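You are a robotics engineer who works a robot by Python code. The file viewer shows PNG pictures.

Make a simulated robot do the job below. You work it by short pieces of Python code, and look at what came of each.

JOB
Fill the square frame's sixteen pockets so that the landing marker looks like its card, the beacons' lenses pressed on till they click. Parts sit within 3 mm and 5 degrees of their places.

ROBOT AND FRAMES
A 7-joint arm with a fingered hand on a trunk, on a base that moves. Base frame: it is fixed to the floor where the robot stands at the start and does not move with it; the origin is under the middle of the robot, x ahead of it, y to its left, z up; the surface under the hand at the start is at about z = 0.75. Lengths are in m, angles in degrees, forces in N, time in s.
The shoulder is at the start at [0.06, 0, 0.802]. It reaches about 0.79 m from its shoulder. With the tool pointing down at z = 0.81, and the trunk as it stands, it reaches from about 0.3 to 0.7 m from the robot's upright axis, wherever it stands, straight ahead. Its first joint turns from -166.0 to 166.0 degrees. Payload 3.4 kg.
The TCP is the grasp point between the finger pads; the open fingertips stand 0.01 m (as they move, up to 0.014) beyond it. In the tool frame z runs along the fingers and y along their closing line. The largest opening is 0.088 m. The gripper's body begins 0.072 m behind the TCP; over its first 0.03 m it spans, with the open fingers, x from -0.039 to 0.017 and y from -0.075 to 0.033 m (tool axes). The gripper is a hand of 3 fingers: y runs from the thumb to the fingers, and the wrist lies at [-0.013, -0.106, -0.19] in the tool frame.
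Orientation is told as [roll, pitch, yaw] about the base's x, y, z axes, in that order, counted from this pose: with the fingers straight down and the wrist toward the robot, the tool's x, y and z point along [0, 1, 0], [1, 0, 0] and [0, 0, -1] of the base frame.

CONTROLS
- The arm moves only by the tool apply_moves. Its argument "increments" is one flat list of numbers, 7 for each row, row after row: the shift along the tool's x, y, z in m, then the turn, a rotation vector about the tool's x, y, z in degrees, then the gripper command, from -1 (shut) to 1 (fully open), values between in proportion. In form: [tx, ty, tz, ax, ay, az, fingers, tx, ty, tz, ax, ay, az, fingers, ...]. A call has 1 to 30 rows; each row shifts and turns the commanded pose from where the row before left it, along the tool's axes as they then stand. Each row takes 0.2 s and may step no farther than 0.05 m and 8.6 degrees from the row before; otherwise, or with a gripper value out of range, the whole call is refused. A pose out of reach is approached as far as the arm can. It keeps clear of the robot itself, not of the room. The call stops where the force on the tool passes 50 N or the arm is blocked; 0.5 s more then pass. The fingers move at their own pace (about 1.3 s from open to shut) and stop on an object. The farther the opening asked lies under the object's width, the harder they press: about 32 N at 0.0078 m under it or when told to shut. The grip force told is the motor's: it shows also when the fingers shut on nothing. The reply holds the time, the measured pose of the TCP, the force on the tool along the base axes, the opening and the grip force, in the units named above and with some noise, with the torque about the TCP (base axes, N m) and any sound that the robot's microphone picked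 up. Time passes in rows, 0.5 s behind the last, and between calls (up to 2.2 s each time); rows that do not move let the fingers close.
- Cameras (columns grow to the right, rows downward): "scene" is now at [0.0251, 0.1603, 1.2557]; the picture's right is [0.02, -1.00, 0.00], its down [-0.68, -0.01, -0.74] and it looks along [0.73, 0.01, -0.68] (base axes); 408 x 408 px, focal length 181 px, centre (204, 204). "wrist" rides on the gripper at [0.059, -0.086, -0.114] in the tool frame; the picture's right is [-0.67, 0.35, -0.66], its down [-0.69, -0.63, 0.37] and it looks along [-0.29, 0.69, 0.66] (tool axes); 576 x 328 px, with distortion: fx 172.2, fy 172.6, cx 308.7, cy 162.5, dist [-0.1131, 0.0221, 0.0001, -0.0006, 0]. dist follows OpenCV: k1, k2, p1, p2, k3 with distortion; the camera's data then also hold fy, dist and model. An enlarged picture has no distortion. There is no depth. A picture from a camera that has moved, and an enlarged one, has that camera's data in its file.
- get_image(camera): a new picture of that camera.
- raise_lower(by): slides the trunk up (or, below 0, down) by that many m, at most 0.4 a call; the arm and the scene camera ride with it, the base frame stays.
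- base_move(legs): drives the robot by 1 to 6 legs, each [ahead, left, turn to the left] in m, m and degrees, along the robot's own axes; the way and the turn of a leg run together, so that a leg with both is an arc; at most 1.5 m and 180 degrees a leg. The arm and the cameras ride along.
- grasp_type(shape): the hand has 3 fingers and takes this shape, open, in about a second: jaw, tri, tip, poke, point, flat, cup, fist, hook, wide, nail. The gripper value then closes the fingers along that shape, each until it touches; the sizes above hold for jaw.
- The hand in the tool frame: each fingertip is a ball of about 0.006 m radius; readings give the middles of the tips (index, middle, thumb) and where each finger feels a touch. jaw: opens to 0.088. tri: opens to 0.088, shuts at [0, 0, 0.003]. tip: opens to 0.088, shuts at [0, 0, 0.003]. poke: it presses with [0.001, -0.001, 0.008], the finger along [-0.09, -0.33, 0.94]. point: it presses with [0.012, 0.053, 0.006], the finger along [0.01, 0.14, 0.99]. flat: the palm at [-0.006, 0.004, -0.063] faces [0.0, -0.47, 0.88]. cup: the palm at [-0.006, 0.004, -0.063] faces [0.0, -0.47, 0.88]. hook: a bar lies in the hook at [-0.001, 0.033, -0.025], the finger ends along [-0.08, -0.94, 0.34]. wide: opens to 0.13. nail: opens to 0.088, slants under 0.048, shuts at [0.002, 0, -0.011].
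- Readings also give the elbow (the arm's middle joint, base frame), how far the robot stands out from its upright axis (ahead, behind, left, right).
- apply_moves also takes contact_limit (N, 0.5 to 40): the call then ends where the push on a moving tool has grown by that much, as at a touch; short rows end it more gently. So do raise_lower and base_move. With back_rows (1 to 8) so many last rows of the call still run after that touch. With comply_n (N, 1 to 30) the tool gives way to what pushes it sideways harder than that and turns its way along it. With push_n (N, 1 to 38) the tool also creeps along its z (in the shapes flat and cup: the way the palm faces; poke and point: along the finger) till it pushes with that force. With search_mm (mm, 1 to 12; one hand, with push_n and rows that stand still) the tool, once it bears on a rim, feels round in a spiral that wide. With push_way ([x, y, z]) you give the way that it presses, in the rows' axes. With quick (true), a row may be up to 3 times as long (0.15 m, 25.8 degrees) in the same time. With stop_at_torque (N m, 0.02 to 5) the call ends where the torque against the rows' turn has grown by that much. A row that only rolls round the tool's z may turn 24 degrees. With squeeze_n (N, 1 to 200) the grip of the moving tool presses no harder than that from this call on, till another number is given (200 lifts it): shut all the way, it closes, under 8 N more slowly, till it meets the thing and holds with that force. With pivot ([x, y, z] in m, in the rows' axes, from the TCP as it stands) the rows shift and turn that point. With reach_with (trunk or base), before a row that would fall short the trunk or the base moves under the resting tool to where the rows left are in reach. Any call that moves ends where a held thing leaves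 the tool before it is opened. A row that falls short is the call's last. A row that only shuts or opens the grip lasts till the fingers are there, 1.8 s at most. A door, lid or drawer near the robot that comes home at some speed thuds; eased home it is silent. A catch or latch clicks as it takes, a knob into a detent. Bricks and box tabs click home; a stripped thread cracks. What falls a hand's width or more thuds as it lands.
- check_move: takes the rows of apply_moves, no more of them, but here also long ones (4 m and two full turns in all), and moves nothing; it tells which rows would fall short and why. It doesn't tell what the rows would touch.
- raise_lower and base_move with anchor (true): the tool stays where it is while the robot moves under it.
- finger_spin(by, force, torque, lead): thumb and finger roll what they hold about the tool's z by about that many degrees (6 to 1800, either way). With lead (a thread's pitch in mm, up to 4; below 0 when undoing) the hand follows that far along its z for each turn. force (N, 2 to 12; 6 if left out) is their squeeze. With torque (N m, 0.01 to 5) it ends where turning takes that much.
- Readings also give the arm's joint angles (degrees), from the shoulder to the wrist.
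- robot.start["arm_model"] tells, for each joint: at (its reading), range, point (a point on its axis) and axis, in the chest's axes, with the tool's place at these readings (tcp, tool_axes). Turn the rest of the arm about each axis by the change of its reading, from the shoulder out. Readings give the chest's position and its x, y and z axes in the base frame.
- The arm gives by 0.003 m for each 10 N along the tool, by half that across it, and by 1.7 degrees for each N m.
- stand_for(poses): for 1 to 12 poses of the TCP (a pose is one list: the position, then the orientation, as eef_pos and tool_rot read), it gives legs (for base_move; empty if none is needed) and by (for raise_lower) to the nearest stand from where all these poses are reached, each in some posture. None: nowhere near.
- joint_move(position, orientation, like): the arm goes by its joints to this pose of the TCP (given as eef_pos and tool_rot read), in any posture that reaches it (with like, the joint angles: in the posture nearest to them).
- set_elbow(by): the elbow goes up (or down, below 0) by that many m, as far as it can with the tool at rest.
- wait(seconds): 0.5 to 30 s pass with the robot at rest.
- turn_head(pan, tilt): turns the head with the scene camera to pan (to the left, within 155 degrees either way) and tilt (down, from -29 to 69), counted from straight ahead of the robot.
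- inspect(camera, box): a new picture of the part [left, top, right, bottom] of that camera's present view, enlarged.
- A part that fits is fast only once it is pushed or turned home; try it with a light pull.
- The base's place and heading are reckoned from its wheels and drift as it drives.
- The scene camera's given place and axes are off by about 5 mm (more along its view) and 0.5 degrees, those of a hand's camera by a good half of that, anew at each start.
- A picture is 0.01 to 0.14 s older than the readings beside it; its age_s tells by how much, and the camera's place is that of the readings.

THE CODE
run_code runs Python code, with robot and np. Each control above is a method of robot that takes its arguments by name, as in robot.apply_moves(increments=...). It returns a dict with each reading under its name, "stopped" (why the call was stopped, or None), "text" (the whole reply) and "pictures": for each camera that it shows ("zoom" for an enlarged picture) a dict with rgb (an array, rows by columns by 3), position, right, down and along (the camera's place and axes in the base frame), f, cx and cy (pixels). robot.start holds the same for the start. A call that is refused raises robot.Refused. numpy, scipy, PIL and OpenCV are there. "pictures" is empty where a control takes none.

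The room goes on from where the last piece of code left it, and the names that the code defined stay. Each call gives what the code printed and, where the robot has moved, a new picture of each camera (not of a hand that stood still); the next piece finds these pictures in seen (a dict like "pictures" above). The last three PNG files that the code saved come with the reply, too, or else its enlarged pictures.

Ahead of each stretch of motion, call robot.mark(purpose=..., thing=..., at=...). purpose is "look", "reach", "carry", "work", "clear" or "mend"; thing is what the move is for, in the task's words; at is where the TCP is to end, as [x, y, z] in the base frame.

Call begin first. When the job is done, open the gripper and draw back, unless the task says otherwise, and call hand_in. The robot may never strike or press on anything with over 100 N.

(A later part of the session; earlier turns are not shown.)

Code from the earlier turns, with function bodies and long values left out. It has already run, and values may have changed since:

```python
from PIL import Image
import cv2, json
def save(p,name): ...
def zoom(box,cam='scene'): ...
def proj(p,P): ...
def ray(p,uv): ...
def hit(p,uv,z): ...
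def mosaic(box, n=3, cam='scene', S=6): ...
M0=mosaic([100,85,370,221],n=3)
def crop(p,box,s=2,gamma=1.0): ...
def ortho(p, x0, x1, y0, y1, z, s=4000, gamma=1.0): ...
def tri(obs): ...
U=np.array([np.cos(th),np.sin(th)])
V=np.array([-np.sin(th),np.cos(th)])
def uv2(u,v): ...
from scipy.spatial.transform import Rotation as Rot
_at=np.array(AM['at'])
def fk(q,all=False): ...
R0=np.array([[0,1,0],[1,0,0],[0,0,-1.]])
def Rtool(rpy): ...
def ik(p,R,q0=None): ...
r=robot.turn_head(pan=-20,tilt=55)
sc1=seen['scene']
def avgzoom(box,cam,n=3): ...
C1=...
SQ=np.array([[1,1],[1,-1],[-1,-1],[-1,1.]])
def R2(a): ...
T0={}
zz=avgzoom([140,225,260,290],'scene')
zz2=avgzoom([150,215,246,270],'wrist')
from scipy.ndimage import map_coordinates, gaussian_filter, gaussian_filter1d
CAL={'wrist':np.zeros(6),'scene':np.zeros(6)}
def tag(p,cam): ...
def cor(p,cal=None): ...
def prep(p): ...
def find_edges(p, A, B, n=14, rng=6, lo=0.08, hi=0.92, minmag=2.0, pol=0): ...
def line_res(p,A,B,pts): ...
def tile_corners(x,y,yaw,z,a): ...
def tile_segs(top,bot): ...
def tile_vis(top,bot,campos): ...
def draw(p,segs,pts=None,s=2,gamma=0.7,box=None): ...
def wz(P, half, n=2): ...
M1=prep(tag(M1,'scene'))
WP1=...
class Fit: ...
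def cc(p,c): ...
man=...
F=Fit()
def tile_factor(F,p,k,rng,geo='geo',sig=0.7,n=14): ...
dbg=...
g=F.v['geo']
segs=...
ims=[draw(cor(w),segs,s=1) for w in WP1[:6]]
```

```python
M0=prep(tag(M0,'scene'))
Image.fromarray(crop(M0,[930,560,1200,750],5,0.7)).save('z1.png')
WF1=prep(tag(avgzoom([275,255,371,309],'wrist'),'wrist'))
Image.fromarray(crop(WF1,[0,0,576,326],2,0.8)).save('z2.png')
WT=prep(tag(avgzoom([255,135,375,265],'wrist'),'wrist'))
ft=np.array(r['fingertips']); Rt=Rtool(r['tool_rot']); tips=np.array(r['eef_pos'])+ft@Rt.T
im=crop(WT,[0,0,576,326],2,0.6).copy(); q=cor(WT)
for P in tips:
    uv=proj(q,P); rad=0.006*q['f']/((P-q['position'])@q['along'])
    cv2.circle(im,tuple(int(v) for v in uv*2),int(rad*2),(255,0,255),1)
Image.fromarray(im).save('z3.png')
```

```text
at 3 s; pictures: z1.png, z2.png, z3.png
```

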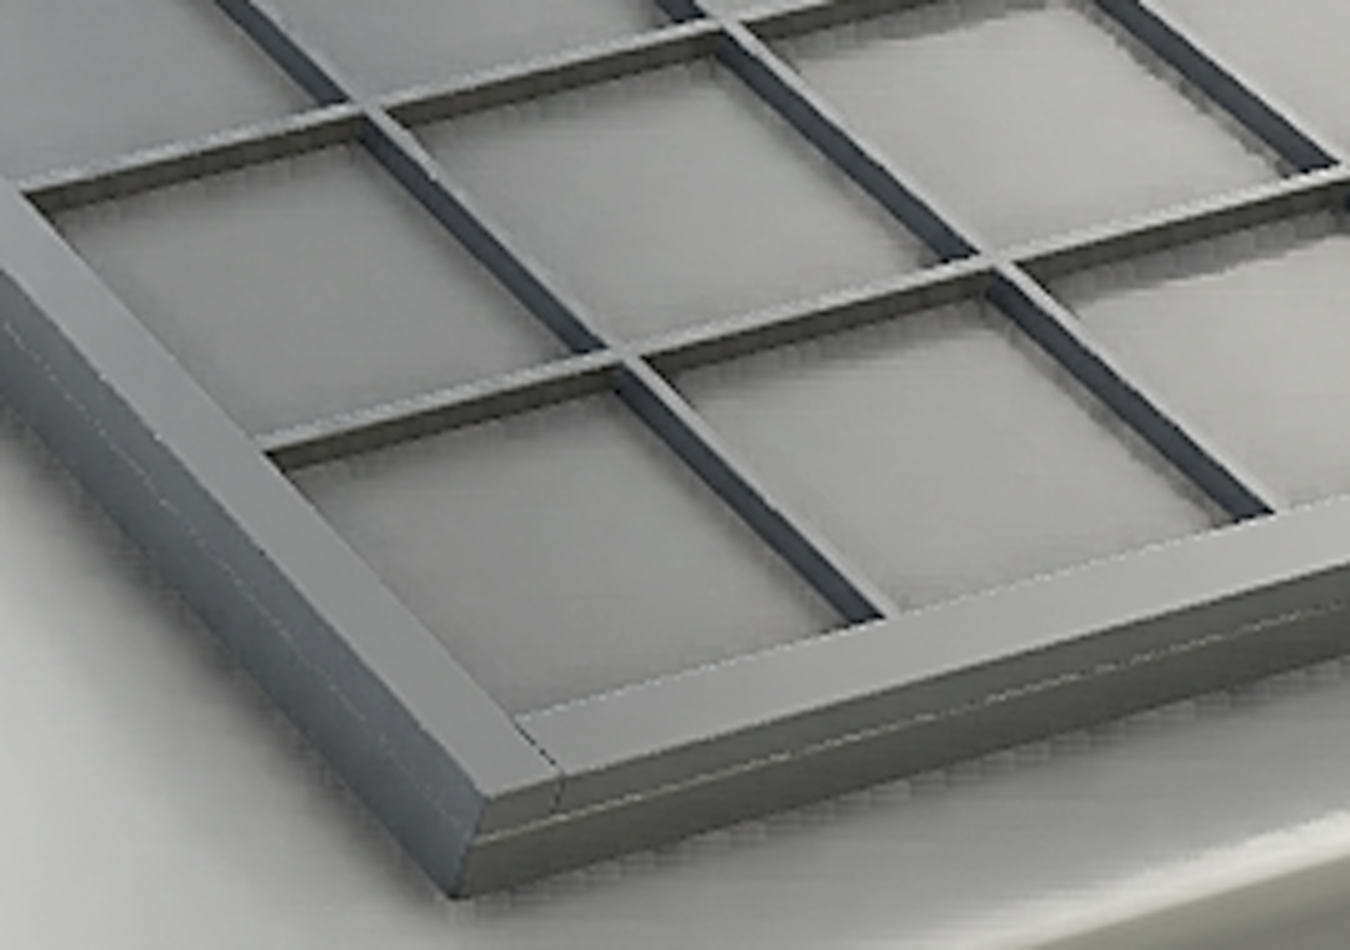

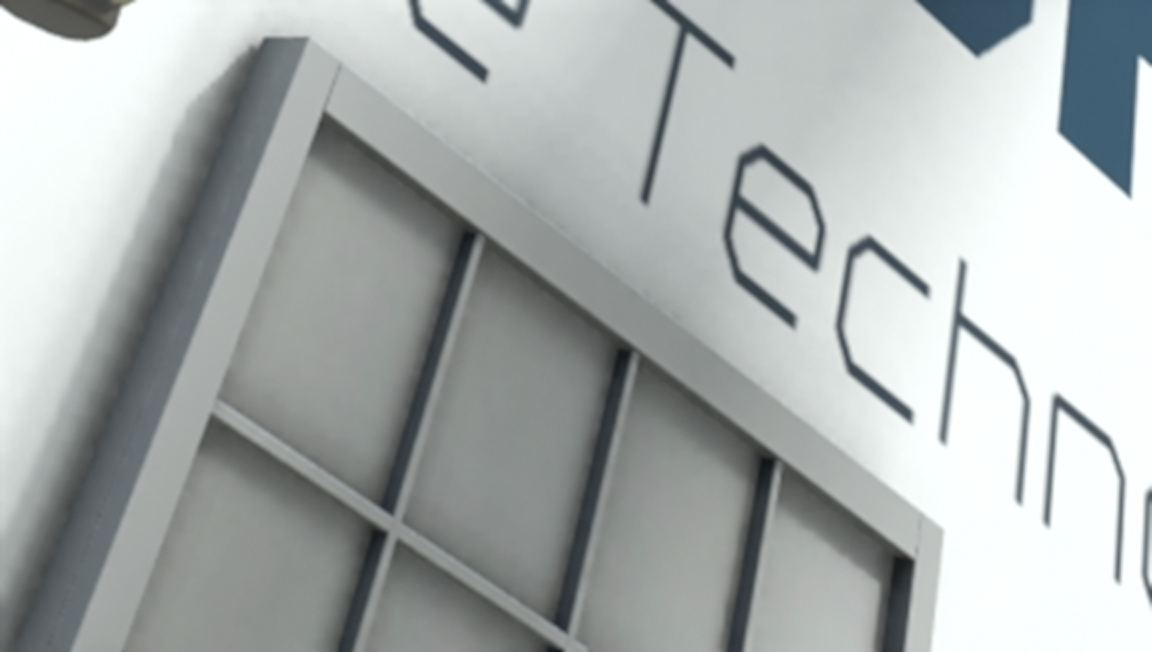

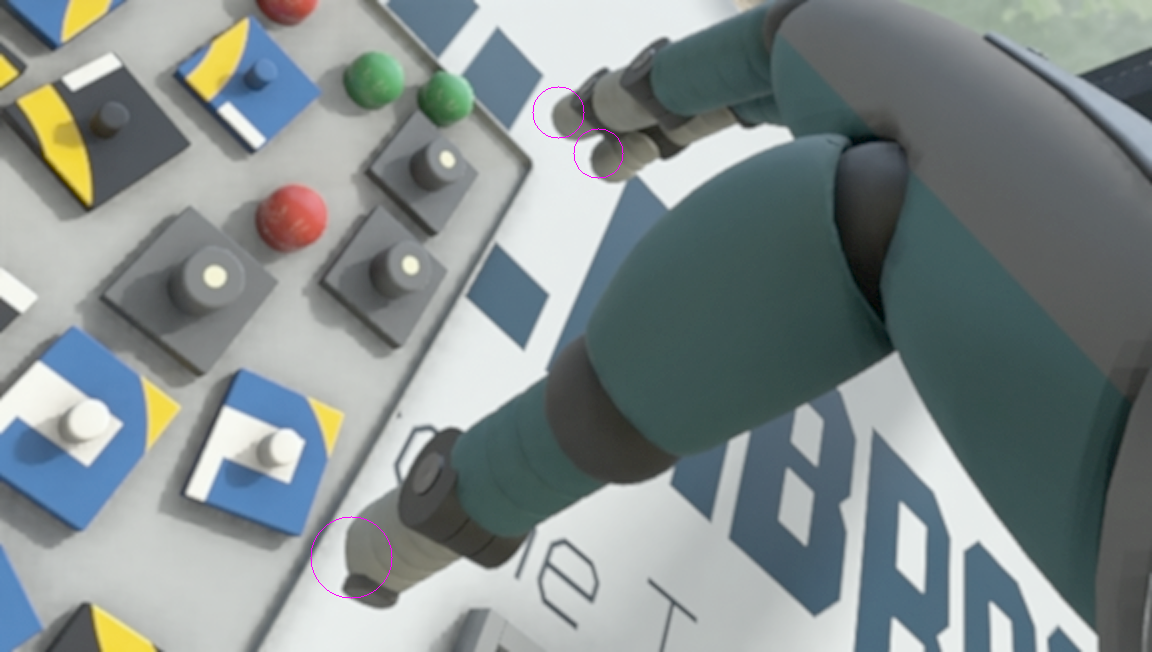

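```python
def fpt(fr,a,b,z):
    xy=R2(fr[2])@np.array([a,b])+fr[:2]; return np.array([xy[0],xy[1],z])
# fg: pitch, divider half width, rim inner half, rim outer half ; fz: floor z, divider h, rim h, plate thickness
def frame_segs(fr,fg,fz):
    p,w,ri,ro=fg; zf=fz[0]; zd=zf+fz[1]; zr=zf+fz[2]; zt=zf-fz[3]
    Rm=R2(fr[2]); L=[]; N=[]; K=[]
    lo=[p+w,w,-p+w,-ri]; hi=[ri,p-w,-w,-p-w]
    for r_ in range(4):
        for c_ in range(4):
            a0,a1,b0,b1=lo[r_],hi[r_],lo[c_],hi[c_]
            for (A,B,n,rim) in (((a1,b1),(a1,b0),(-1,0),r_==0),((a1,b0),(a0,b0),(0,1),c_==3),((a0,b0),(a0,b1),(1,0),r_==3),((a0,b1),(a1,b1),(0,-1),c_==0)):
                for top in (1,0):
                    z=(zr if rim else zd) if top else zf
                    L.append([[*A,z],[*B,z]]); N.append(n); K.append((r_,c_,top,rim))
    for i in range(4):
        A,B=SQ[i]*ro,SQ[(i+1)%4]*ro; n=(A+B)/2/ro
        for j in range(4):
            for top in (1,0):
                z=zr if top else zt
                L.append([[*(A+(B-A)*j/4),z],[*(A+(B-A)*(j+1)/4),z]]); N.append(n); K.append((-1,-1,top,True))
    L=np.array(L,float); L[...,:2]=L[...,:2]@Rm.T+fr[:2]
    return L,np.array(N,float)@Rm.T,K
def odo(p,o):
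    q=dict(p); Rm=Rot.from_euler('z',o[2],degrees=True).as_matrix()
    q['position']=Rm@p['position']+[o[0],o[1],o[3]]
    for k in('right','down','along'): q[k]=Rm@p[k]
    return q
F.var('odo',[0.005,0.003,0,0],mean=[0,0,0,0],sig=[.01,.01,.6,.0005])
F.var('fr',[0.755,-0.185,20.3],sig=[.05,.05,5]); F.var('fg',[0.067,0.0015,0.1325,0.146],sig=[.01,.002,.02,.02]); F.var('fz',[0.757,0.005,0.007,0.01],sig=[.01,.004,.004,.005])
base_fac=list(F.fac); F.fac=[]
dots0={'bn':(515,658.5),'bm':(560.5,520),'bf2':(622,457),'bf1':(578,421.5)}
c0={'K4':[(673,617),(747,603),(779,651),(701,668)],'B4':[(588,629),(669,632),(665,685),(580,683)],'B1':[(299,464),(366,452),(379,486),(311,499)]}
for k,c in c0.items():
    F.add(['scene','odo','geo',k],lambda cs,o,g,t,c=c:(proj(odo(cc(M0,cs),o),tile_corners(*t,g[0],g[1]))-np.array(c)).ravel()/1.5)
def fman(fr,fg,fz):
    p,w,ri,ro=fg; zd=fz[0]+fz[1]; zr=fz[0]+fz[2]; zt=fz[0]-fz[3]
    a=[(ro,ro,zr),(ro,-ro,zr),(-ro,-ro,zr),(-ro,ro,zr),(-p,p,zd),(-p,0,zd),(0,p,zd),(0,0,zd),(-ro,ro,zt),(-ri,ri,zr)]
    b=[(ro,ro,zr),(ro,-ro,zr),(ro,ro,zt),(ri,ri,zr),(ri,-ri,zr),(p,p,zd),(p,0,zd)]
    return np.array([fpt(fr,*x) for x in a]),np.array([fpt(fr,*x) for x in b])
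ua=np.vstack([[(832,504),(1110,447),(1360,629),(1027,719)],np.array([(620,355),(995,263),(370,105),(722,22),(455,897),(513,717)])/5+[930,560]])
ub=np.array([(307,38),(944,530),(262,39),(325,110),(914,560),(392,525),(568,640)])/2
F.add(['scene','odo','fr','fg','fz'],lambda cs,o,fr,fg,fz:(proj(odo(cc(M0,cs),o),fman(fr,fg,fz)[0])-ua).ravel())
F.add(['wrist','fr','fg','fz'],lambda c,fr,fg,fz:(proj(cc(WF1,c),fman(fr,fg,fz)[1])-ub).ravel())
man_fac=list(F.fac)
F.solve(15,free=['odo','fr','fg','fz'])
print({k:F.v[k].round(4) for k in('odo','fr','fg','fz')},np.abs(F.r).round(1))
def frame_obs(q,fr,fg,fz,rng,skip=(),n=8,mask=None):
    L,N,K=frame_segs(fr,fg,fz); obs=[]
    for e in range(len(L)):
        if K[e][:2] in skip: continue
        mid=L[e].mean(0); v=q['position']-mid; cs=N[e]@v[:2]/np.linalg.norm(v)
        hpx=np.linalg.norm(proj(q,mid)-proj(q,mid+[0,0,0.005])) if (mid-q['position'])@q['along']>0.02 else 0
        if K[e][2]==0 and (cs<0.2 or hpx<3): continue
        if K[e][2]==1 and -0.02<cs<0.15: continue
        pol=0
        if cs>0.15:   # visible dark wall: sign of the step along the segment's normal
            d=proj(q,L[e][1])-proj(q,L[e][0]); nn=np.array([-d[1],d[0]]); up=proj(q,mid+[0,0,0.002])-proj(q,mid)
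            pol=int(np.sign(nn@up))*(1 if K[e][2] else -1)
        pts=find_edges(q,*L[e],n=n,rng=rng,lo=0.18,hi=0.82,pol=pol,minmag=2.0 if pol else 1.5)
        if mask is not None and len(pts): pts=pts[mask(pts)]
        if len(pts)>2: obs.append((e,pts))
    return obs
def lines_res(q,L,idx,pts):
    A=L[idx,0]-q['position']; B=L[idx,1]-q['position']; n=np.cross(A,B); n/=np.hypot(n@q['right'],n@q['down'])[:,None]
    return (ray(q,pts)*n).sum(1)*q['f']
def pack(obs): return np.concatenate([np.full(len(p),e) for e,p in obs]),np.vstack([p for e,p in obs])
for rng in (2.5,2):
    F.fac=list(base_fac)
    q=odo(cc(M0,F.v['scene']),F.v['odo']); g=F.v['geo']
    for k in T0:
        top=tile_corners(*F.v[k],g[0],g[1]); bot=top-[0,0,g[2]]; S=np.array(tile_segs(top,bot))
        obs=[(e,find_edges(q,*S[e],n=10,rng=rng+1)) for e in tile_vis(top,bot,q['position'])]; i_,p_=pack(obs)
        def fn(cs,o,g,t,i_=i_,p_=p_):
            top=tile_corners(*t,g[0],g[1]); return lines_res(odo(cc(M0,cs),o),np.array(tile_segs(top,top-[0,0,g[2]])),i_,p_)/0.7
        F.add(['scene','odo','geo',k],fn)
    i0,p0=pack(frame_obs(q,F.v['fr'],F.v['fg'],F.v['fz'],rng))
    F.add(['scene','odo','fr','fg','fz'],lambda cs,o,fr,fg,fz,i0=i0,p0=p0:lines_res(odo(cc(M0,cs),o),frame_segs(fr,fg,fz)[0],i0,p0)/0.7)
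    for w in (WF1,WP1[6]):
        i1,p1=pack(frame_obs(cc(w,F.v['wrist']),F.v['fr'],F.v['fg'],F.v['fz'],rng))
        F.add(['wrist','fr','fg','fz'],lambda c,fr,fg,fz,w=w,i1=i1,p1=p1:lines_res(cc(w,c),frame_segs(fr,fg,fz)[0],i1,p1)/0.7)
    F.solve(5)
    print({k:F.v[k].round(4) for k in('wrist','scene','geo','odo','fr','fg','fz')},np.median(np.abs(F.r)),len(F.r))
L,N,K=frame_segs(F.v['fr'],F.v['fg'],F.v['fz']); Lt=[l for l,k in zip(L,K) if k[2]]
Image.fromarray(draw(odo(cc(M0,F.v['scene']),F.v['odo']),Lt,p0,s=2.6,box=[820,430,1380,750])).save('z1.png')
Image.fromarray(draw(cc(WP1[6],F.v['wrist']),Lt,p1,s=2)).save('z2.png')
```

```text
{'odo': array([ 0.0005, -0.0007,  0.1368,  0.    ]), 'fr': array([ 0.7342, -0.1712, 20.3959]), 'fg': array([0.0651, 0.0015, 0.1276, 0.1393]), 'fz': array([0.7581, 0.0053, 0.0078, 0.0115])} [0.2 1.2 0.2 0.4 0.8 0.9 1.1 0.1 0.4 0.  0.5 0.3 0.  0.9 0.6 0.5 0.3 0.8
 1.3 0.3 0.3 2.2 0.3 1.  0.4 1.2 0.9 0.2 0.2 1.1 0.4 0.3 0.2 0.4 0.2 0.2
 1.3 0.6 0.3 0.2 0.5 0.3 0.5 0.  0.7 0.3 0.5 0.5 0.5 0.6 1.6 0.3 0.3 0.
 0.2 0.2 0.2 1.2]
{'wrist': array([ 0.2015,  0.1635, -0.0232, -0.4817,  0.4513, -1.1559]), 'scene': array([-0.1662, -0.4602,  0.6049,  0.236 , -3.1628,  0.5148]), 'geo': array([0.7575, 0.03  , 0.0094]), 'odo': array([0.0003, 0.0001, 0.0624, 0.    ]), 'fr': array([ 0.7346, -0.1724, 20.3016]), 'fg': array([0.0651, 0.0003, 0.128 , 0.1398]), 'fz': array([0.7565, 0.0054, 0.0085, 0.0116])} 0.3431704349839497 4683
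{'wrist': array([ 0.2206,  0.1428, -0.0882, -0.5252,  0.3886, -1.1395]), 'scene': array([-0.1649, -0.4768,  0.5438,  0.5406, -3.1926,  0.6076]), 'geo': array([0.7575, 0.03  , 0.0094]), 'odo': array([0.0003, 0.0001, 0.0627, 0.    ]), 'fr': array([ 0.7345, -0.1721, 20.3915]), 'fg': array([6.500e-02, 1.000e-04, 1.281e-01, 1.398e-01]), 'fz': array([0.7568, 0.0055, 0.0088, 0.0114])} 0.2768184810283164 4680
at 3 s; pictures: z1.png, z2.png
```

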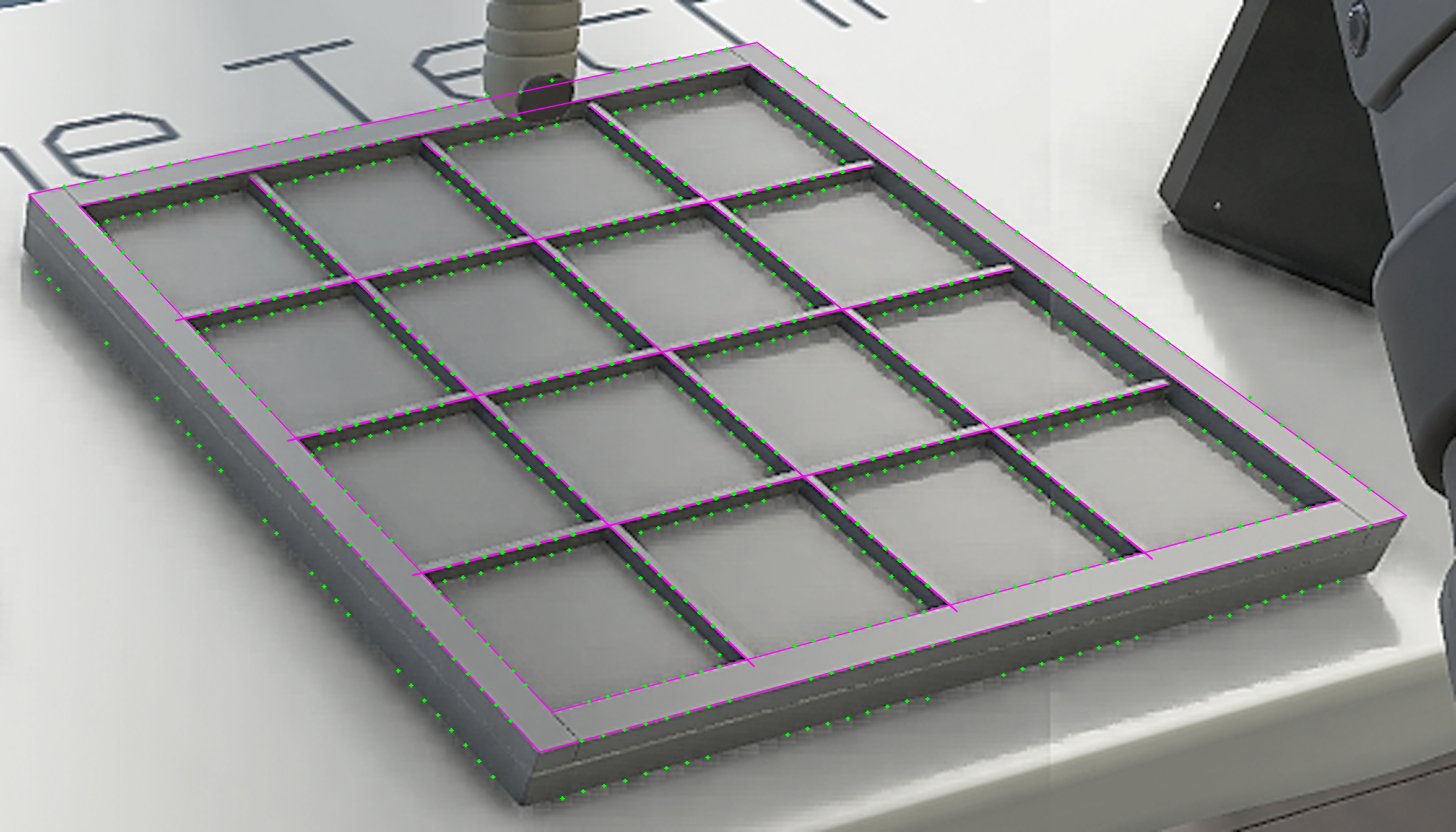

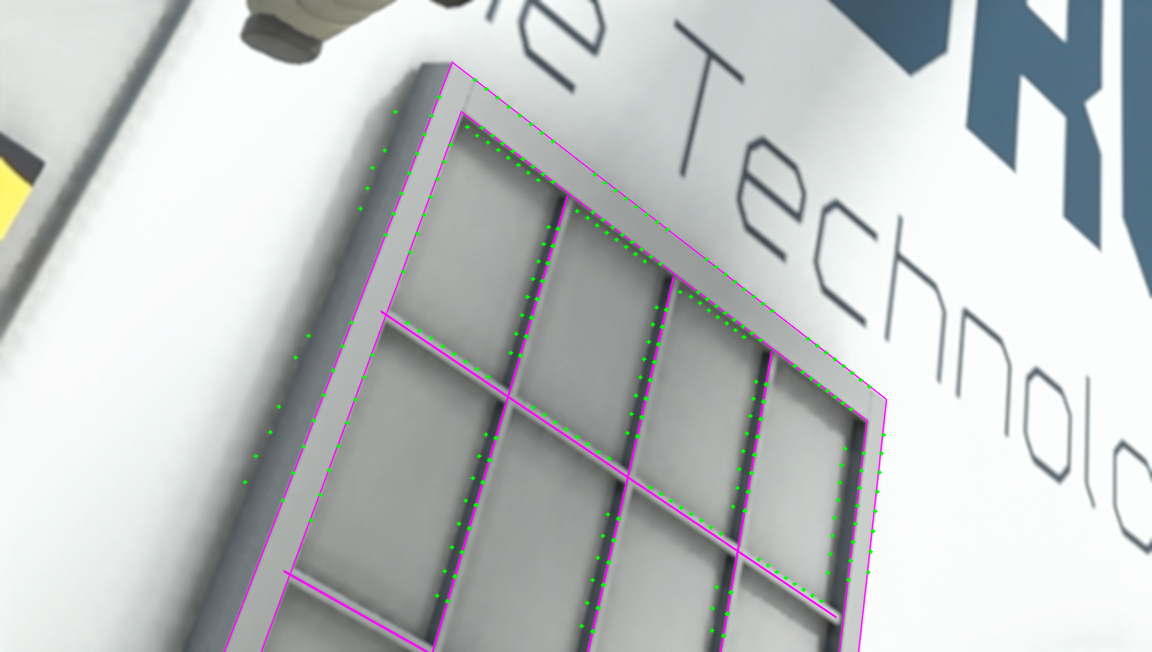

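```python
def frame_obs(q,fr,fg,fz,rng,skip=(),n=8,mask=None,outer=True):
    L,N,K=frame_segs(fr,fg,fz); obs=[]
    for e in range(len(L)):
        if K[e][:2] in skip: continue
        mid=L[e].mean(0); v=q['position']-mid; cs=N[e]@v[:2]/np.linalg.norm(v)
        if (mid-q['position'])@q['along']<0.03: continue
        hpx=np.linalg.norm(proj(q,mid)-proj(q,mid+[0,0,0.005]))
        wpx=np.linalg.norm(proj(q,mid)-proj(q,mid+0.003*np.r_[N[e],0]))
        if K[e][2]==0 and (cs<0.2 or hpx<3 or K[e][0]<0): continue
        if K[e][2]==1 and -0.02<cs<0.15: continue
        if cs<0 and not K[e][3] and wpx<2.5*rng+3: continue
        pol=0
        if cs>0.15:
            d=proj(q,L[e][1])-proj(q,L[e][0]); nn=np.array([-d[1],d[0]]); up=proj(q,mid+[0,0,0.002])-proj(q,mid)
            pol=int(np.sign(nn@up))*(1 if K[e][2] else -1)
        pts=find_edges(q,*L[e],n=n,rng=rng,lo=0.18,hi=0.82,pol=pol,minmag=2.0 if pol else 1.5)
        if mask is not None and len(pts): pts=pts[mask(pts)]
        if len(pts)>2: obs.append((e,pts))
    return obs
F.var('fg',[0.065,0.0015,0.1283,0.1398],sig=[.01,.00003,.02,.02])
keep=F.fac[:-3]
for rng in (2.5,2):
    F.fac=list(keep); q=odo(cc(M0,F.v['scene']),F.v['odo'])
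    i0,p0=pack(frame_obs(q,F.v['fr'],F.v['fg'],F.v['fz'],rng))
    F.add(['scene','odo','fr','fg','fz'],lambda cs,o,fr,fg,fz,i0=i0,p0=p0:lines_res(odo(cc(M0,cs),o),frame_segs(fr,fg,fz)[0],i0,p0)/0.7)
    for w in (WF1,WP1[6]):
        i1,p1=pack(frame_obs(cc(w,F.v['wrist']),F.v['fr'],F.v['fg'],F.v['fz'],rng))
        F.add(['wrist','fr','fg','fz'],lambda c,fr,fg,fz,w=w,i1=i1,p1=p1:lines_res(cc(w,c),frame_segs(fr,fg,fz)[0],i1,p1)/0.7)
    F.solve(4)
print({k:F.v[k].round(4) for k in('wrist','scene','geo','odo','fr','fg','fz')},np.median(np.abs(F.r)),len(F.r))
CAL['wrist']=F.v['wrist'].copy(); CAL['scene']=F.v['scene'].copy()
q=cor(M1); zt=F.v['geo'][0]
def height_at(q,xy,uv):
    d=ray(q,np.array(uv,float)); t=((np.array(xy)-q['position'][:2])@d[:2])/(d[:2]@d[:2]); P=q['position']+t*d; return P[2],np.linalg.norm(P[:2]-xy),t
for k,c,wd in (('HB1',(760,58),108),('B4',(930,436),98),('bn',(363,561),222),('HK1',(244,198),112)):
    z,e,t=height_at(q,F.v[k][:2],np.array(c)/4+[280,400]); print(k,'knob top above tile',round(z-zt,4),'miss',round(e,4),'dia',round(wd/4/q['f']*t,4))
for nm,uv in (('basket',(1002/3,462/3)),('basket',(1095/3,505/3))):
    X=hit(cor(tag(sc1,'scene')),uv,0.746); print(nm,X.round(3),round(X[:2]@U,3),round(X[:2]@V,3))
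Image.fromarray(crop(M1,[225,115,485,325],5,0.7)).save('z1.png')
```

```text
{'wrist': array([ 0.2656,  0.1284, -0.1025, -0.5382,  0.3666, -1.0464]), 'scene': array([-0.1554, -0.5036,  0.51  ,  0.669 , -3.1734,  0.7284]), 'geo': array([0.7574, 0.03  , 0.0094]), 'odo': array([0.0002, 0.0001, 0.058 , 0.    ]), 'fr': array([ 0.7349, -0.1719, 20.4198]), 'fg': array([0.0648, 0.0015, 0.128 , 0.1399]), 'fz': array([0.7579, 0.0057, 0.0078, 0.01  ])} 0.26089055152088714 4323
HB1 knob top above tile 0.0146 miss 0.0003 dia 0.0161
B4 knob top above tile 0.0145 miss 0.0001 dia 0.0137
bn knob top above tile 0.0209 miss 0.0002 dia 0.03
HK1 knob top above tile 0.0131 miss 0.0003 dia 0.0164
basket [ 0.835 -0.372  0.746] 0.65 -0.642
basket [ 0.752 -0.456  0.746] 0.544 -0.691
at 3 s; pictures: z1.png
```

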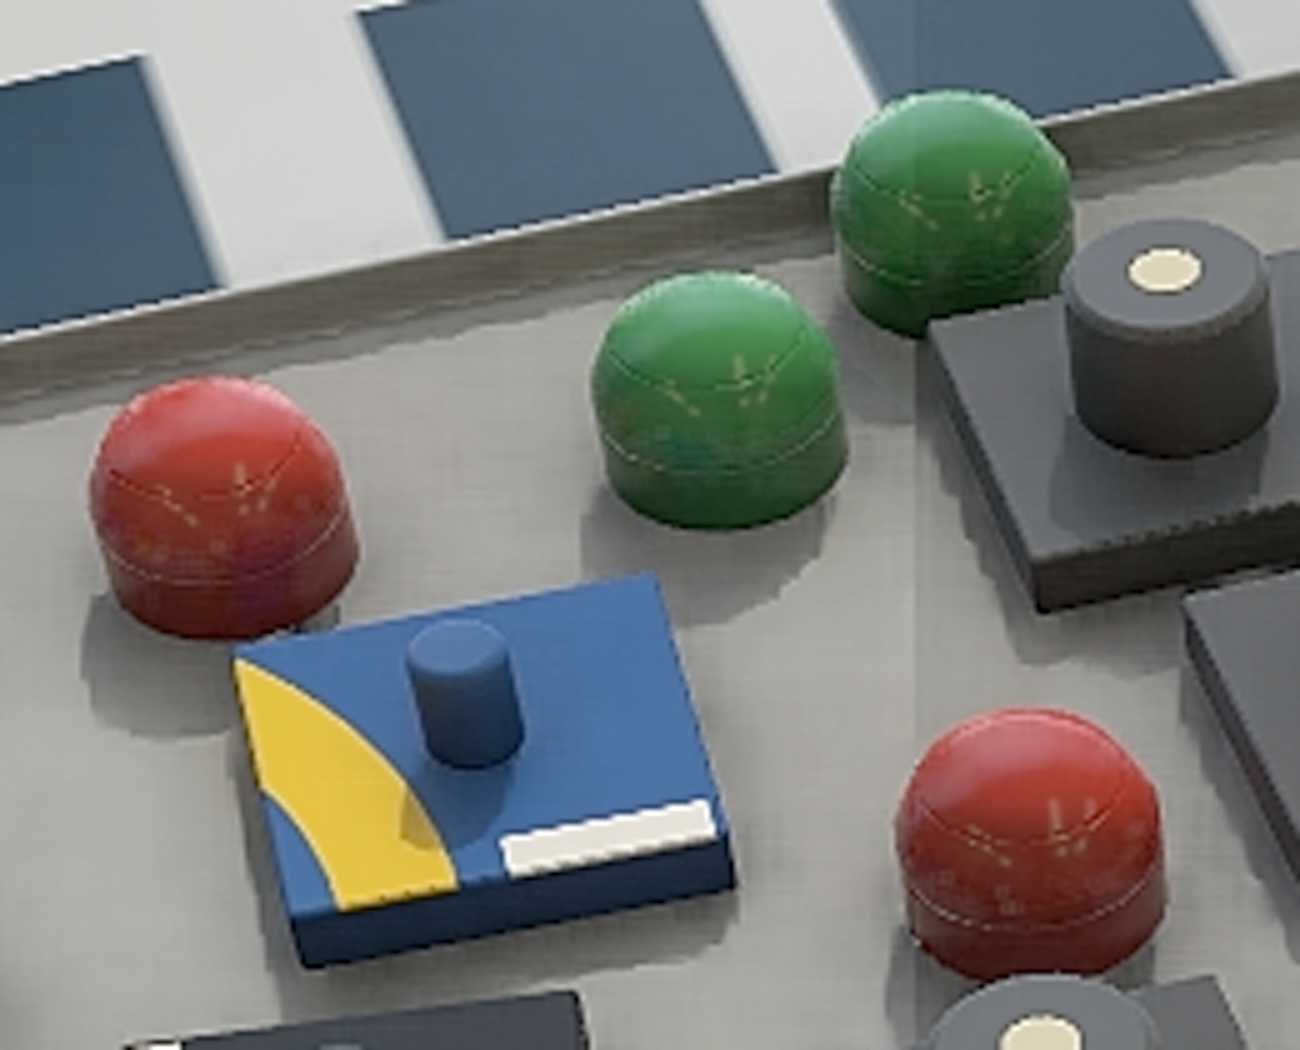

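```python
last=r
def to_chest(p,R,rd=None,lift=0):
    rd=rd or last; A=np.array(rd['chest axes']).T; c=np.array(rd['chest position'])+[0,0,lift]
    return A.T@(np.array(p)-c),A.T@R
def Rhand(yaw,tilt=0): return Rot.from_euler('z',yaw,degrees=True).as_matrix()@Rot.from_euler('y',-tilt,degrees=True).as_matrix()@R0
def pocket(r_,c_,fr=None,pitch=None):
    fr=F.v['fr'] if fr is None else fr; p=pitch or F.v['fg'][0]
    return fpt(fr,(1.5-r_)*p,(1.5-c_)*p,0)[:2]
def ikw(p,R,lift=0,q0=None):
    pc,Rc=to_chest(p,R,lift=lift)
    if q0 is None:
        w=pc+Rc@np.array([-0.013,-0.106,-0.19]); q0=_at.copy(); q0[0]=-np.degrees(np.arctan2(w[1],w[0]-0.06)); q0[1]=20; q0[3]=80
    return ik(pc,Rc,q0)
PLAN={'HK1':((2,1),0),'HK2':((1,2),-90),'HB1':((2,2),-90),'HB2':((1,1),90),'B1':((0,1),0),'B2':((1,3),0),'B3':((2,0),0),'B4':((3,2),-90),
'K1':((2,3),-90),'K2':((0,2),0),'K3':((3,1),0),'K4':((1,0),-90),'bn':((0,3),-90),'bm':((3,3),-90),'bf2':((3,0),-90),'bf1':((0,0),-90)}
sh=np.array(last['chest position'])[:2]+0.06*np.array(last['chest axes'])[0,:2]
for k,(rc,rot) in PLAN.items():
    a=F.v[k]; b=pocket(*rc); D=F.v['fr'][2]+rot-a[2]
    az0=np.degrees(np.arctan2(*(a[:2]-sh)[::-1])); az1=np.degrees(np.arctan2(*(b-sh)[::-1]))
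    d0=np.linalg.norm(a[:2]-sh); d1=np.linalg.norm(b-sh)
    y=(az0+az1-D)/2
    if d0>0.6: y=az0
    s=f"{k:4s} {rc} D={D:6.1f} d0={d0:.3f} az0={az0:5.1f} d1={d1:.3f} az1={az1:5.1f} yaw={y:5.1f}"
    for lift in (0,0.05):
        q0,e0=ikw([*a[:2],0.769],Rhand(y),lift); q1,e1=ikw([*b,0.779],Rhand(y+D),lift)
        s+=f"\n     lift {lift}: e {e0:.0f},{e1:.0f} {q0.round(0)} {q1.round(0)}"
    print(s)
```

```text
HK1  (2, 1) D=   0.0 d0=0.420 az0= 35.1 d1=0.410 az1=-27.7 yaw=  3.7
     lift 0: e 0,0 [-22.  -1.  -0. 116. -36.  40.  63.] [ 60.  -0.   0. 114.  36.  44. -65.]
     lift 0.05: e 0,0 [-22.   4.  -0. 121. -45.  33.  73.] [ 60.   4.   0. 119.  44.  36. -74.]
HK2  (1, 2) D=-106.8 d0=0.439 az0= 46.2 d1=0.501 az1=-27.1 yaw= 62.9
     lift 0: e 0,0 [-18.   3.   0. 112.  26.  33. -42.] [ 45.  13.  -0.  97. -20.  36.  32.]
     lift 0.05: e 0,0 [-18.   7.   0. 117.  35.  25. -52.] [ 45.  17.  -0. 102. -26.  28.  39.]
HB1  (2, 2) D= -89.6 d0=0.406 az0= 24.3 d1=0.460 az1=-33.1 yaw= 40.4
     lift 0: e 0,0 [  4.  -4.   0. 120.  27.  32. -43.] [ 51.   5.  -0. 108. -21.  33.  33.]
     lift 0.05: e 0,0 [  4.   1.   0. 125.  36.  24. -53.] [ 51.   9.  -0. 113. -27.  25.  40.]
HB2  (1, 1) D=  76.7 d0=0.447 az0= 13.9 d1=0.456 az1=-21.6 yaw=-42.2
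     lift 0: e 0,0 [ -5.  12.  -0. 101. -41.  59.  88.] [ 56.  18.   0.  91.  39.  62. -86.]
     lift 0.05: e 0,0 [ -5.  16.  -0. 106. -45.  52.  95.] [ 56.  21.   0.  96.  43.  56. -92.]
B1   (0, 1) D=  -3.8 d0=0.682 az0= 36.1 d1=0.506 az1=-16.7 yaw= 36.1
     lift 0: e 18,0 [-13.  68.   9.  14.  -9.  60.  -0.] [ 49.  26.   0.  80.  37.  60. -75.]
     lift 0.05: e 9,0 [-13.  72.   7.  14.  -6.  56.  -1.] [ 49.  29.   0.  85.  41.  53. -81.]
B2   (1, 3) D=   3.9 d0=0.600 az0= 27.9 d1=0.551 az1=-31.7 yaw= 27.9
     lift 0: e 0,0 [-6. 37.  0. 65.  1. 41. -2.] [ 64.  46.   0.  48.  36.  77. -80.]
     lift 0.05: e 0,0 [-6. 39.  0. 71.  2. 33. -2.] [ 64.  47.   0.  56.  38.  70. -85.]
B3   (2, 0) D=   0.2 d0=0.592 az0= 38.5 d1=0.364 az1=-20.9 yaw=  8.7
     lift 0: e 0,0 [-23.  37.  -0.  65. -27.  50.  47.] [ 55. -10.   0. 124.  37.  43. -65.]
     lift 0.05: e 0,0 [-23.  39.  -0.  71. -30.  43.  52.] [ 55.  -6.   0. 130.  45.  36. -75.]
B4   (3, 2) D= -65.9 d0=0.328 az0= 25.0 d1=0.425 az1=-40.1 yaw= 25.4
     lift 0: e 0,0 [ -1. -24.   0. 138.   5.  29.  -7.] [ 63.  -3.   0. 117.   2.  29.  -3.]
     lift 0.05: e 0,0 [ -1. -19.   0. 144.   7.  18. -10.] [ 63.   1.   0. 122.   3.  20.  -4.]
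K1   (2, 3) D= -80.1 d0=0.527 az0= 32.6 d1=0.514 az1=-37.4 yaw= 37.7
     lift 0: e 0,0 [ -9.  20.   0.  91.   9.  33. -14.] [59. 16. -0. 94. -5. 33.  8.]
     lift 0.05: e 0,0 [ -9.  23.   0.  95.  11.  25. -17.] [59. 19. -0. 99. -7. 25. 10.]
K2   (0, 2) D=  -1.9 d0=0.367 az0= 50.1 d1=0.547 az1=-22.1 yaw= 15.0
     lift 0: e 0,0 [-40. -11.  -0. 127. -39.  43.  70.] [ 52.  31.   0.  73.  32.  53. -58.]
     lift 0.05: e 0,0 [-40.  -6.  -0. 132. -47.  36.  81.] [ 52.  33.   0.  78.  36.  46. -64.]
K3   (3, 1) D=   0.7 d0=0.519 az0= 41.3 d1=0.370 az1=-35.2 yaw=  2.7
     lift 0: e 0,0 [-28.  22.  -0.  88. -35.  49.  65.] [ 71.  -6.   0. 120.  40.  49. -75.]
     lift 0.05: e 0,0 [-28.  25.  -0.  93. -40.  42.  72.] [ 71.  -2.   0. 125.  46.  42. -84.]
K4   (1, 0) D= -89.7 d0=0.331 az0= 11.5 d1=0.415 az1=-15.0 yaw= 43.1
     lift 0: e 0,0 [ 24. -16.  -0. 132.  39.  44. -70.] [ 28.  -2.  -0. 116. -35.  42.  61.]
     lift 0.05: e 0,0 [ 24. -11.  -0. 137.  47.  36. -81.] [ 28.   2.  -0. 122. -43.  34.  71.]
bn   (0, 3) D= -89.9 d0=0.345 az0= 38.4 d1=0.593 az1=-26.7 yaw= 50.8
     lift 0: e 0,0 [-10. -18.   0. 134.  23.  32. -37.] [ 46.  34.  -0.  67. -12.  43.  20.]
     lift 0.05: e 0,0 [-10. -13.   0. 139.  34.  22. -48.] [ 46.  36.  -0.  73. -14.  35.  23.]
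bm   (3, 3) D= -89.9 d0=0.484 az0= 23.6 d1=0.482 az1=-43.9 yaw= 34.8
     lift 0: e 0,0 [  2.  11.   0. 102.  18.  32. -29.] [ 64.   9.  -0. 103. -14.  32.  22.]
     lift 0.05: e 0,0 [  2.  15.  -0. 107.  24.  24. -35.] [ 64.  13.  -0. 108. -19.  24.  27.]
bf2  (3, 0) D= -89.7 d0=0.563 az0= 15.0 d1=0.319 az1=-28.6 yaw= 38.0
     lift 0: e 0,0 [ 12.  31.   0.  74.  25.  44. -43.] [ 42. -26.   0. 138. -29.  39.  49.]
     lift 0.05: e 0,0 [ 12.  34.   0.  79.  29.  37. -48.] [ 42. -21.   0. 144. -38.  30.  59.]
bf1  (0, 0) D= -88.8 d0=0.637 az0= 17.2 d1=0.469 az1=-10.4 yaw= 17.2
     lift 0: e 0,0 [ 5. 49.  0. 45.  1. 49. -2.] [ 19.  18.  -0.  92. -40.  65.  89.]
     lift 0.05: e 0,0 [ 5. 50.  0. 53.  1. 40. -2.] [ 19.  21.  -0.  97. -43.  58.  95.]
at 3 s; pictures: none, as the robot has not moved
```

```python
from scipy.spatial.transform import Slerp
LOG=[]
def upd(r):
    global last; last=r; LOG.append({k:v for k,v in r.items() if k not in('pictures',)}); return r
def cur(): return np.array(last['eef_pos'],float),Rtool(last['tool_rot'])
def gcmd(w): return float(np.clip(2*w/0.088-1,-1,1))
def rows_from(poses,p0=None,R0_=None):
    p,Rm=cur() if p0 is None else (p0,R0_); out=[]
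    for P,Q,g in poses:
        out+= [*(Rm.T@(P-p)),*np.degrees(Rot.from_matrix(Rm.T@Q).as_rotvec()),g]; p,Rm=P,Q
    return [float(x) for x in out]
def curve(p0,Ra,p1,Rb,g0,g1,up0=0.0,up1=0.0,vmax=0.04,wmax=7.5,r0=0.12,r1=0.88,nmin=3,gs=(0.0,0.7)):
    # smooth arc: leaves p0 upward, arrives at p1 from above
    c0=p0+[0,0,up0] if up0 else p0+(p1+[0,0,up1]-p0)/3; c1=p1+[0,0,up1] if up1 else p1+(c0-p1)/3
    t=np.linspace(0,1,400)[:,None]; B=(1-t)**3*p0+3*(1-t)**2*t*c0+3*(1-t)*t*t*c1+t**3*p1
    s=np.r_[0,np.cumsum(np.linalg.norm(np.diff(B,axis=0),axis=1))]; Ls=max(s[-1],1e-9)
    sl=Slerp([0,1],Rot.from_matrix([Ra,Rb]))
    for n in range(nmin,31):
        x=np.arange(1,n+1)/n; a=0.28
        e=np.where(x<a,x*x/(2*a),np.where(x>1-a,1-a-(1-x)**2/(2*a),x-a/2))/(1-a)
        P=np.stack([np.interp(e*Ls,s,B[:,i]) for i in range(3)],1)
        Q=sl(np.clip((e-r0)/(r1-r0),0,1) if Ls>0.06 else e)
        dp=np.linalg.norm(np.diff(np.vstack([p0,P]),axis=0),axis=1).max()
        Qa=Rot.concatenate([Rot.from_matrix(Ra),Q]); dw=np.degrees((Qa[:-1].inv()*Qa[1:]).magnitude()).max()
        if dp<=vmax and dw<=wmax: break
    G=g0+(g1-g0)*np.clip((x-gs[0])/(gs[1]-gs[0]),0,1)
    return [(P[i],Q[i].as_matrix(),float(G[i])) for i in range(n)]
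def brief(r):
    keys=['t','eef_pos','tool_rot','wrist_force','torque','width','gripper_force','joint angles','chest position']
    print(' | '.join(f"{k}: {r[k]}" for k in keys if k in r))
    for l in r['text'].split('\n'):
        if l.split(':')[0] not in keys+['shape','elbow','trunk travel left (down, up)','robot x, y, heading','stands out','chest axes','head pan, tilt']: print('   ',l)
GRIP=1.0
def run(poses,show=True,**kw):
    global GRIP
    r=upd(robot.apply_moves(increments=rows_from(poses),**kw)); GRIP=poses[-1][2]
    if show: brief(r)
    return r
def mark(purpose,thing,at): robot.mark(purpose=purpose,thing=thing,at=[float(x) for x in at])
GC=np.array([-0.001,0,0])   # knob's axis in the tool frame
Rg=Rhand(4.0); tgt=np.r_[F.v['HK1'][:2],0.805]-Rg@GC
p0,Ra=cur(); path=curve(p0,Ra,tgt,Rg,1.0,gcmd(0.036),up1=0.08)
print(len(path),robot.check_move(increments=rows_from(path))['text'])
mark('reach','black centre tile',tgt)
r=run(path); print('target',tgt)
```

```text
9 every row is in reach
fingertips at the last pose, as now bent (base frame): [[0.723, 0.288, 0.805], [0.725, 0.274, 0.804], [0.624, 0.276, 0.806]]
t: 6.3 | eef_pos: [0.6725, 0.2809, 0.8083] | tool_rot: [0.1, 0.0, 4.1] | wrist_force: [-0.3, 0.0, -0.3] | torque: [0.01, 0.01, 0.01] | width: 0.0345 | gripper_force: 0.0 | joint angles: [-4.5, -3.4, 17.1, 111.5, -30.2, 45.5, 55.1] | chest position: [0.2742, 0.0166, 0.8012]
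    fingertips: [[0.0051, 0.0227, 0.0041], [-0.0092, 0.0236, 0.004], [0.0001, -0.0248, 0.0021]]
    joints allow a turn about the tool's z of: [100.0, -160.0]
target [0.67348554 0.27999655 0.805     ]
at 6 s; pictures: scene, wrist
```

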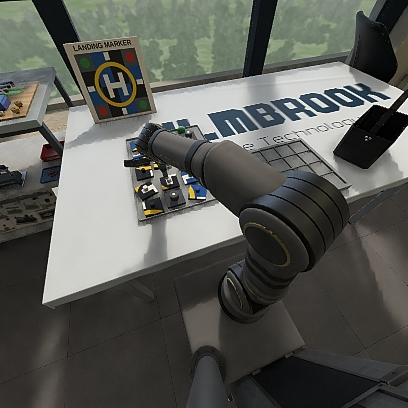

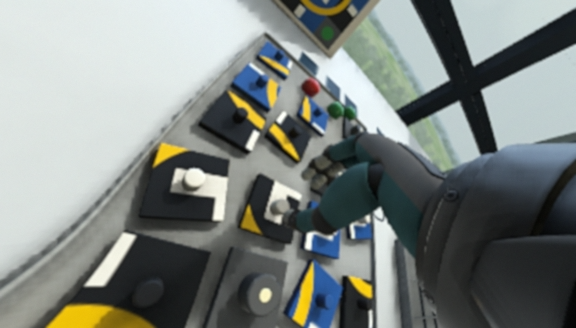

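```python
w0=robot.start['pictures']['wrist']
def camR(p):
    Rm=np.stack([p['right'],p['down'],p['along']],1); u_,_,vt=np.linalg.svd(Rm); return u_@vt
RC=R0.T@camR(w0); TC=R0.T@(w0['position']-np.array(robot.start['eef_pos']))
print(TC.round(4),RC.round(3))
def tool_of(p):
    Rm=camR(p)@RC.T; return p['position']-Rm@TC,Rm
def rpy(Rm): return Rot.from_matrix(Rm@R0.T).as_euler('xyz',degrees=True)
for p in (WP1[0],seen['wrist'],robot.get_image(camera='wrist')['pictures']['wrist'],robot.get_image(camera='wrist')['pictures']['wrist']):
    a,b=tool_of(p); print(a.round(4),rpy(b).round(2))
g=F.v['geo']
def tcs(k): return tile_corners(*F.v[k],F.v['geo'][0],F.v['geo'][1])
WP2=[wz(tcs('HK1'),8),wz(tcs('HK2'),8),wz(np.vstack([tcs('K3'),tcs('K1'),tcs('B1'),tcs('B2')]),6),wz(np.vstack([tcs('B4'),tcs('HB1')]),6)]
segs=[]
for k in T0: top=tcs(k); segs+=tile_segs(top,top)[:4]
ims=[draw(cor(w),segs,s=1.3) for w in WP2]
Image.fromarray(np.vstack([np.hstack(ims[i:i+2]) for i in (0,2)])).save('w1.png')
M2=prep(tag(mosaic([110,104,246,240],n=2),'scene')); M2f=prep(tag(mosaic([236,130,372,198],n=3),'scene'))
print(M2['position'],M2['along'])
Image.fromarray(draw(cor(M2),segs,s=1.5)).save('z1.png')
L,N,K=frame_segs(F.v['fr'],F.v['fg'],F.v['fz']); Lt=[l for l,k in zip(L,K) if k[2]]
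Image.fromarray(draw(cor(M2f),Lt,s=1.8)).save('z2.png')
```

```text
[ 0.0606 -0.0847 -0.113 ] [[-0.669 -0.686 -0.286]
 [ 0.349 -0.63   0.694]
 [-0.656  0.365  0.661]]
[0.6921 0.1925 1.0484] [ 0.05 -0.03 20.74]
[0.6724 0.2784 0.81  ] [ 0.17 -0.08  4.04]
[0.6724 0.2784 0.81  ] [ 0.17 -0.08  4.04]
[0.6724 0.2784 0.81  ] [ 0.17 -0.08  4.04]
[0.2358 0.1446 1.2385] [ 0.575   0.0083 -0.8181]
at 6 s; pictures: w1.png, z1.png, z2.png
```

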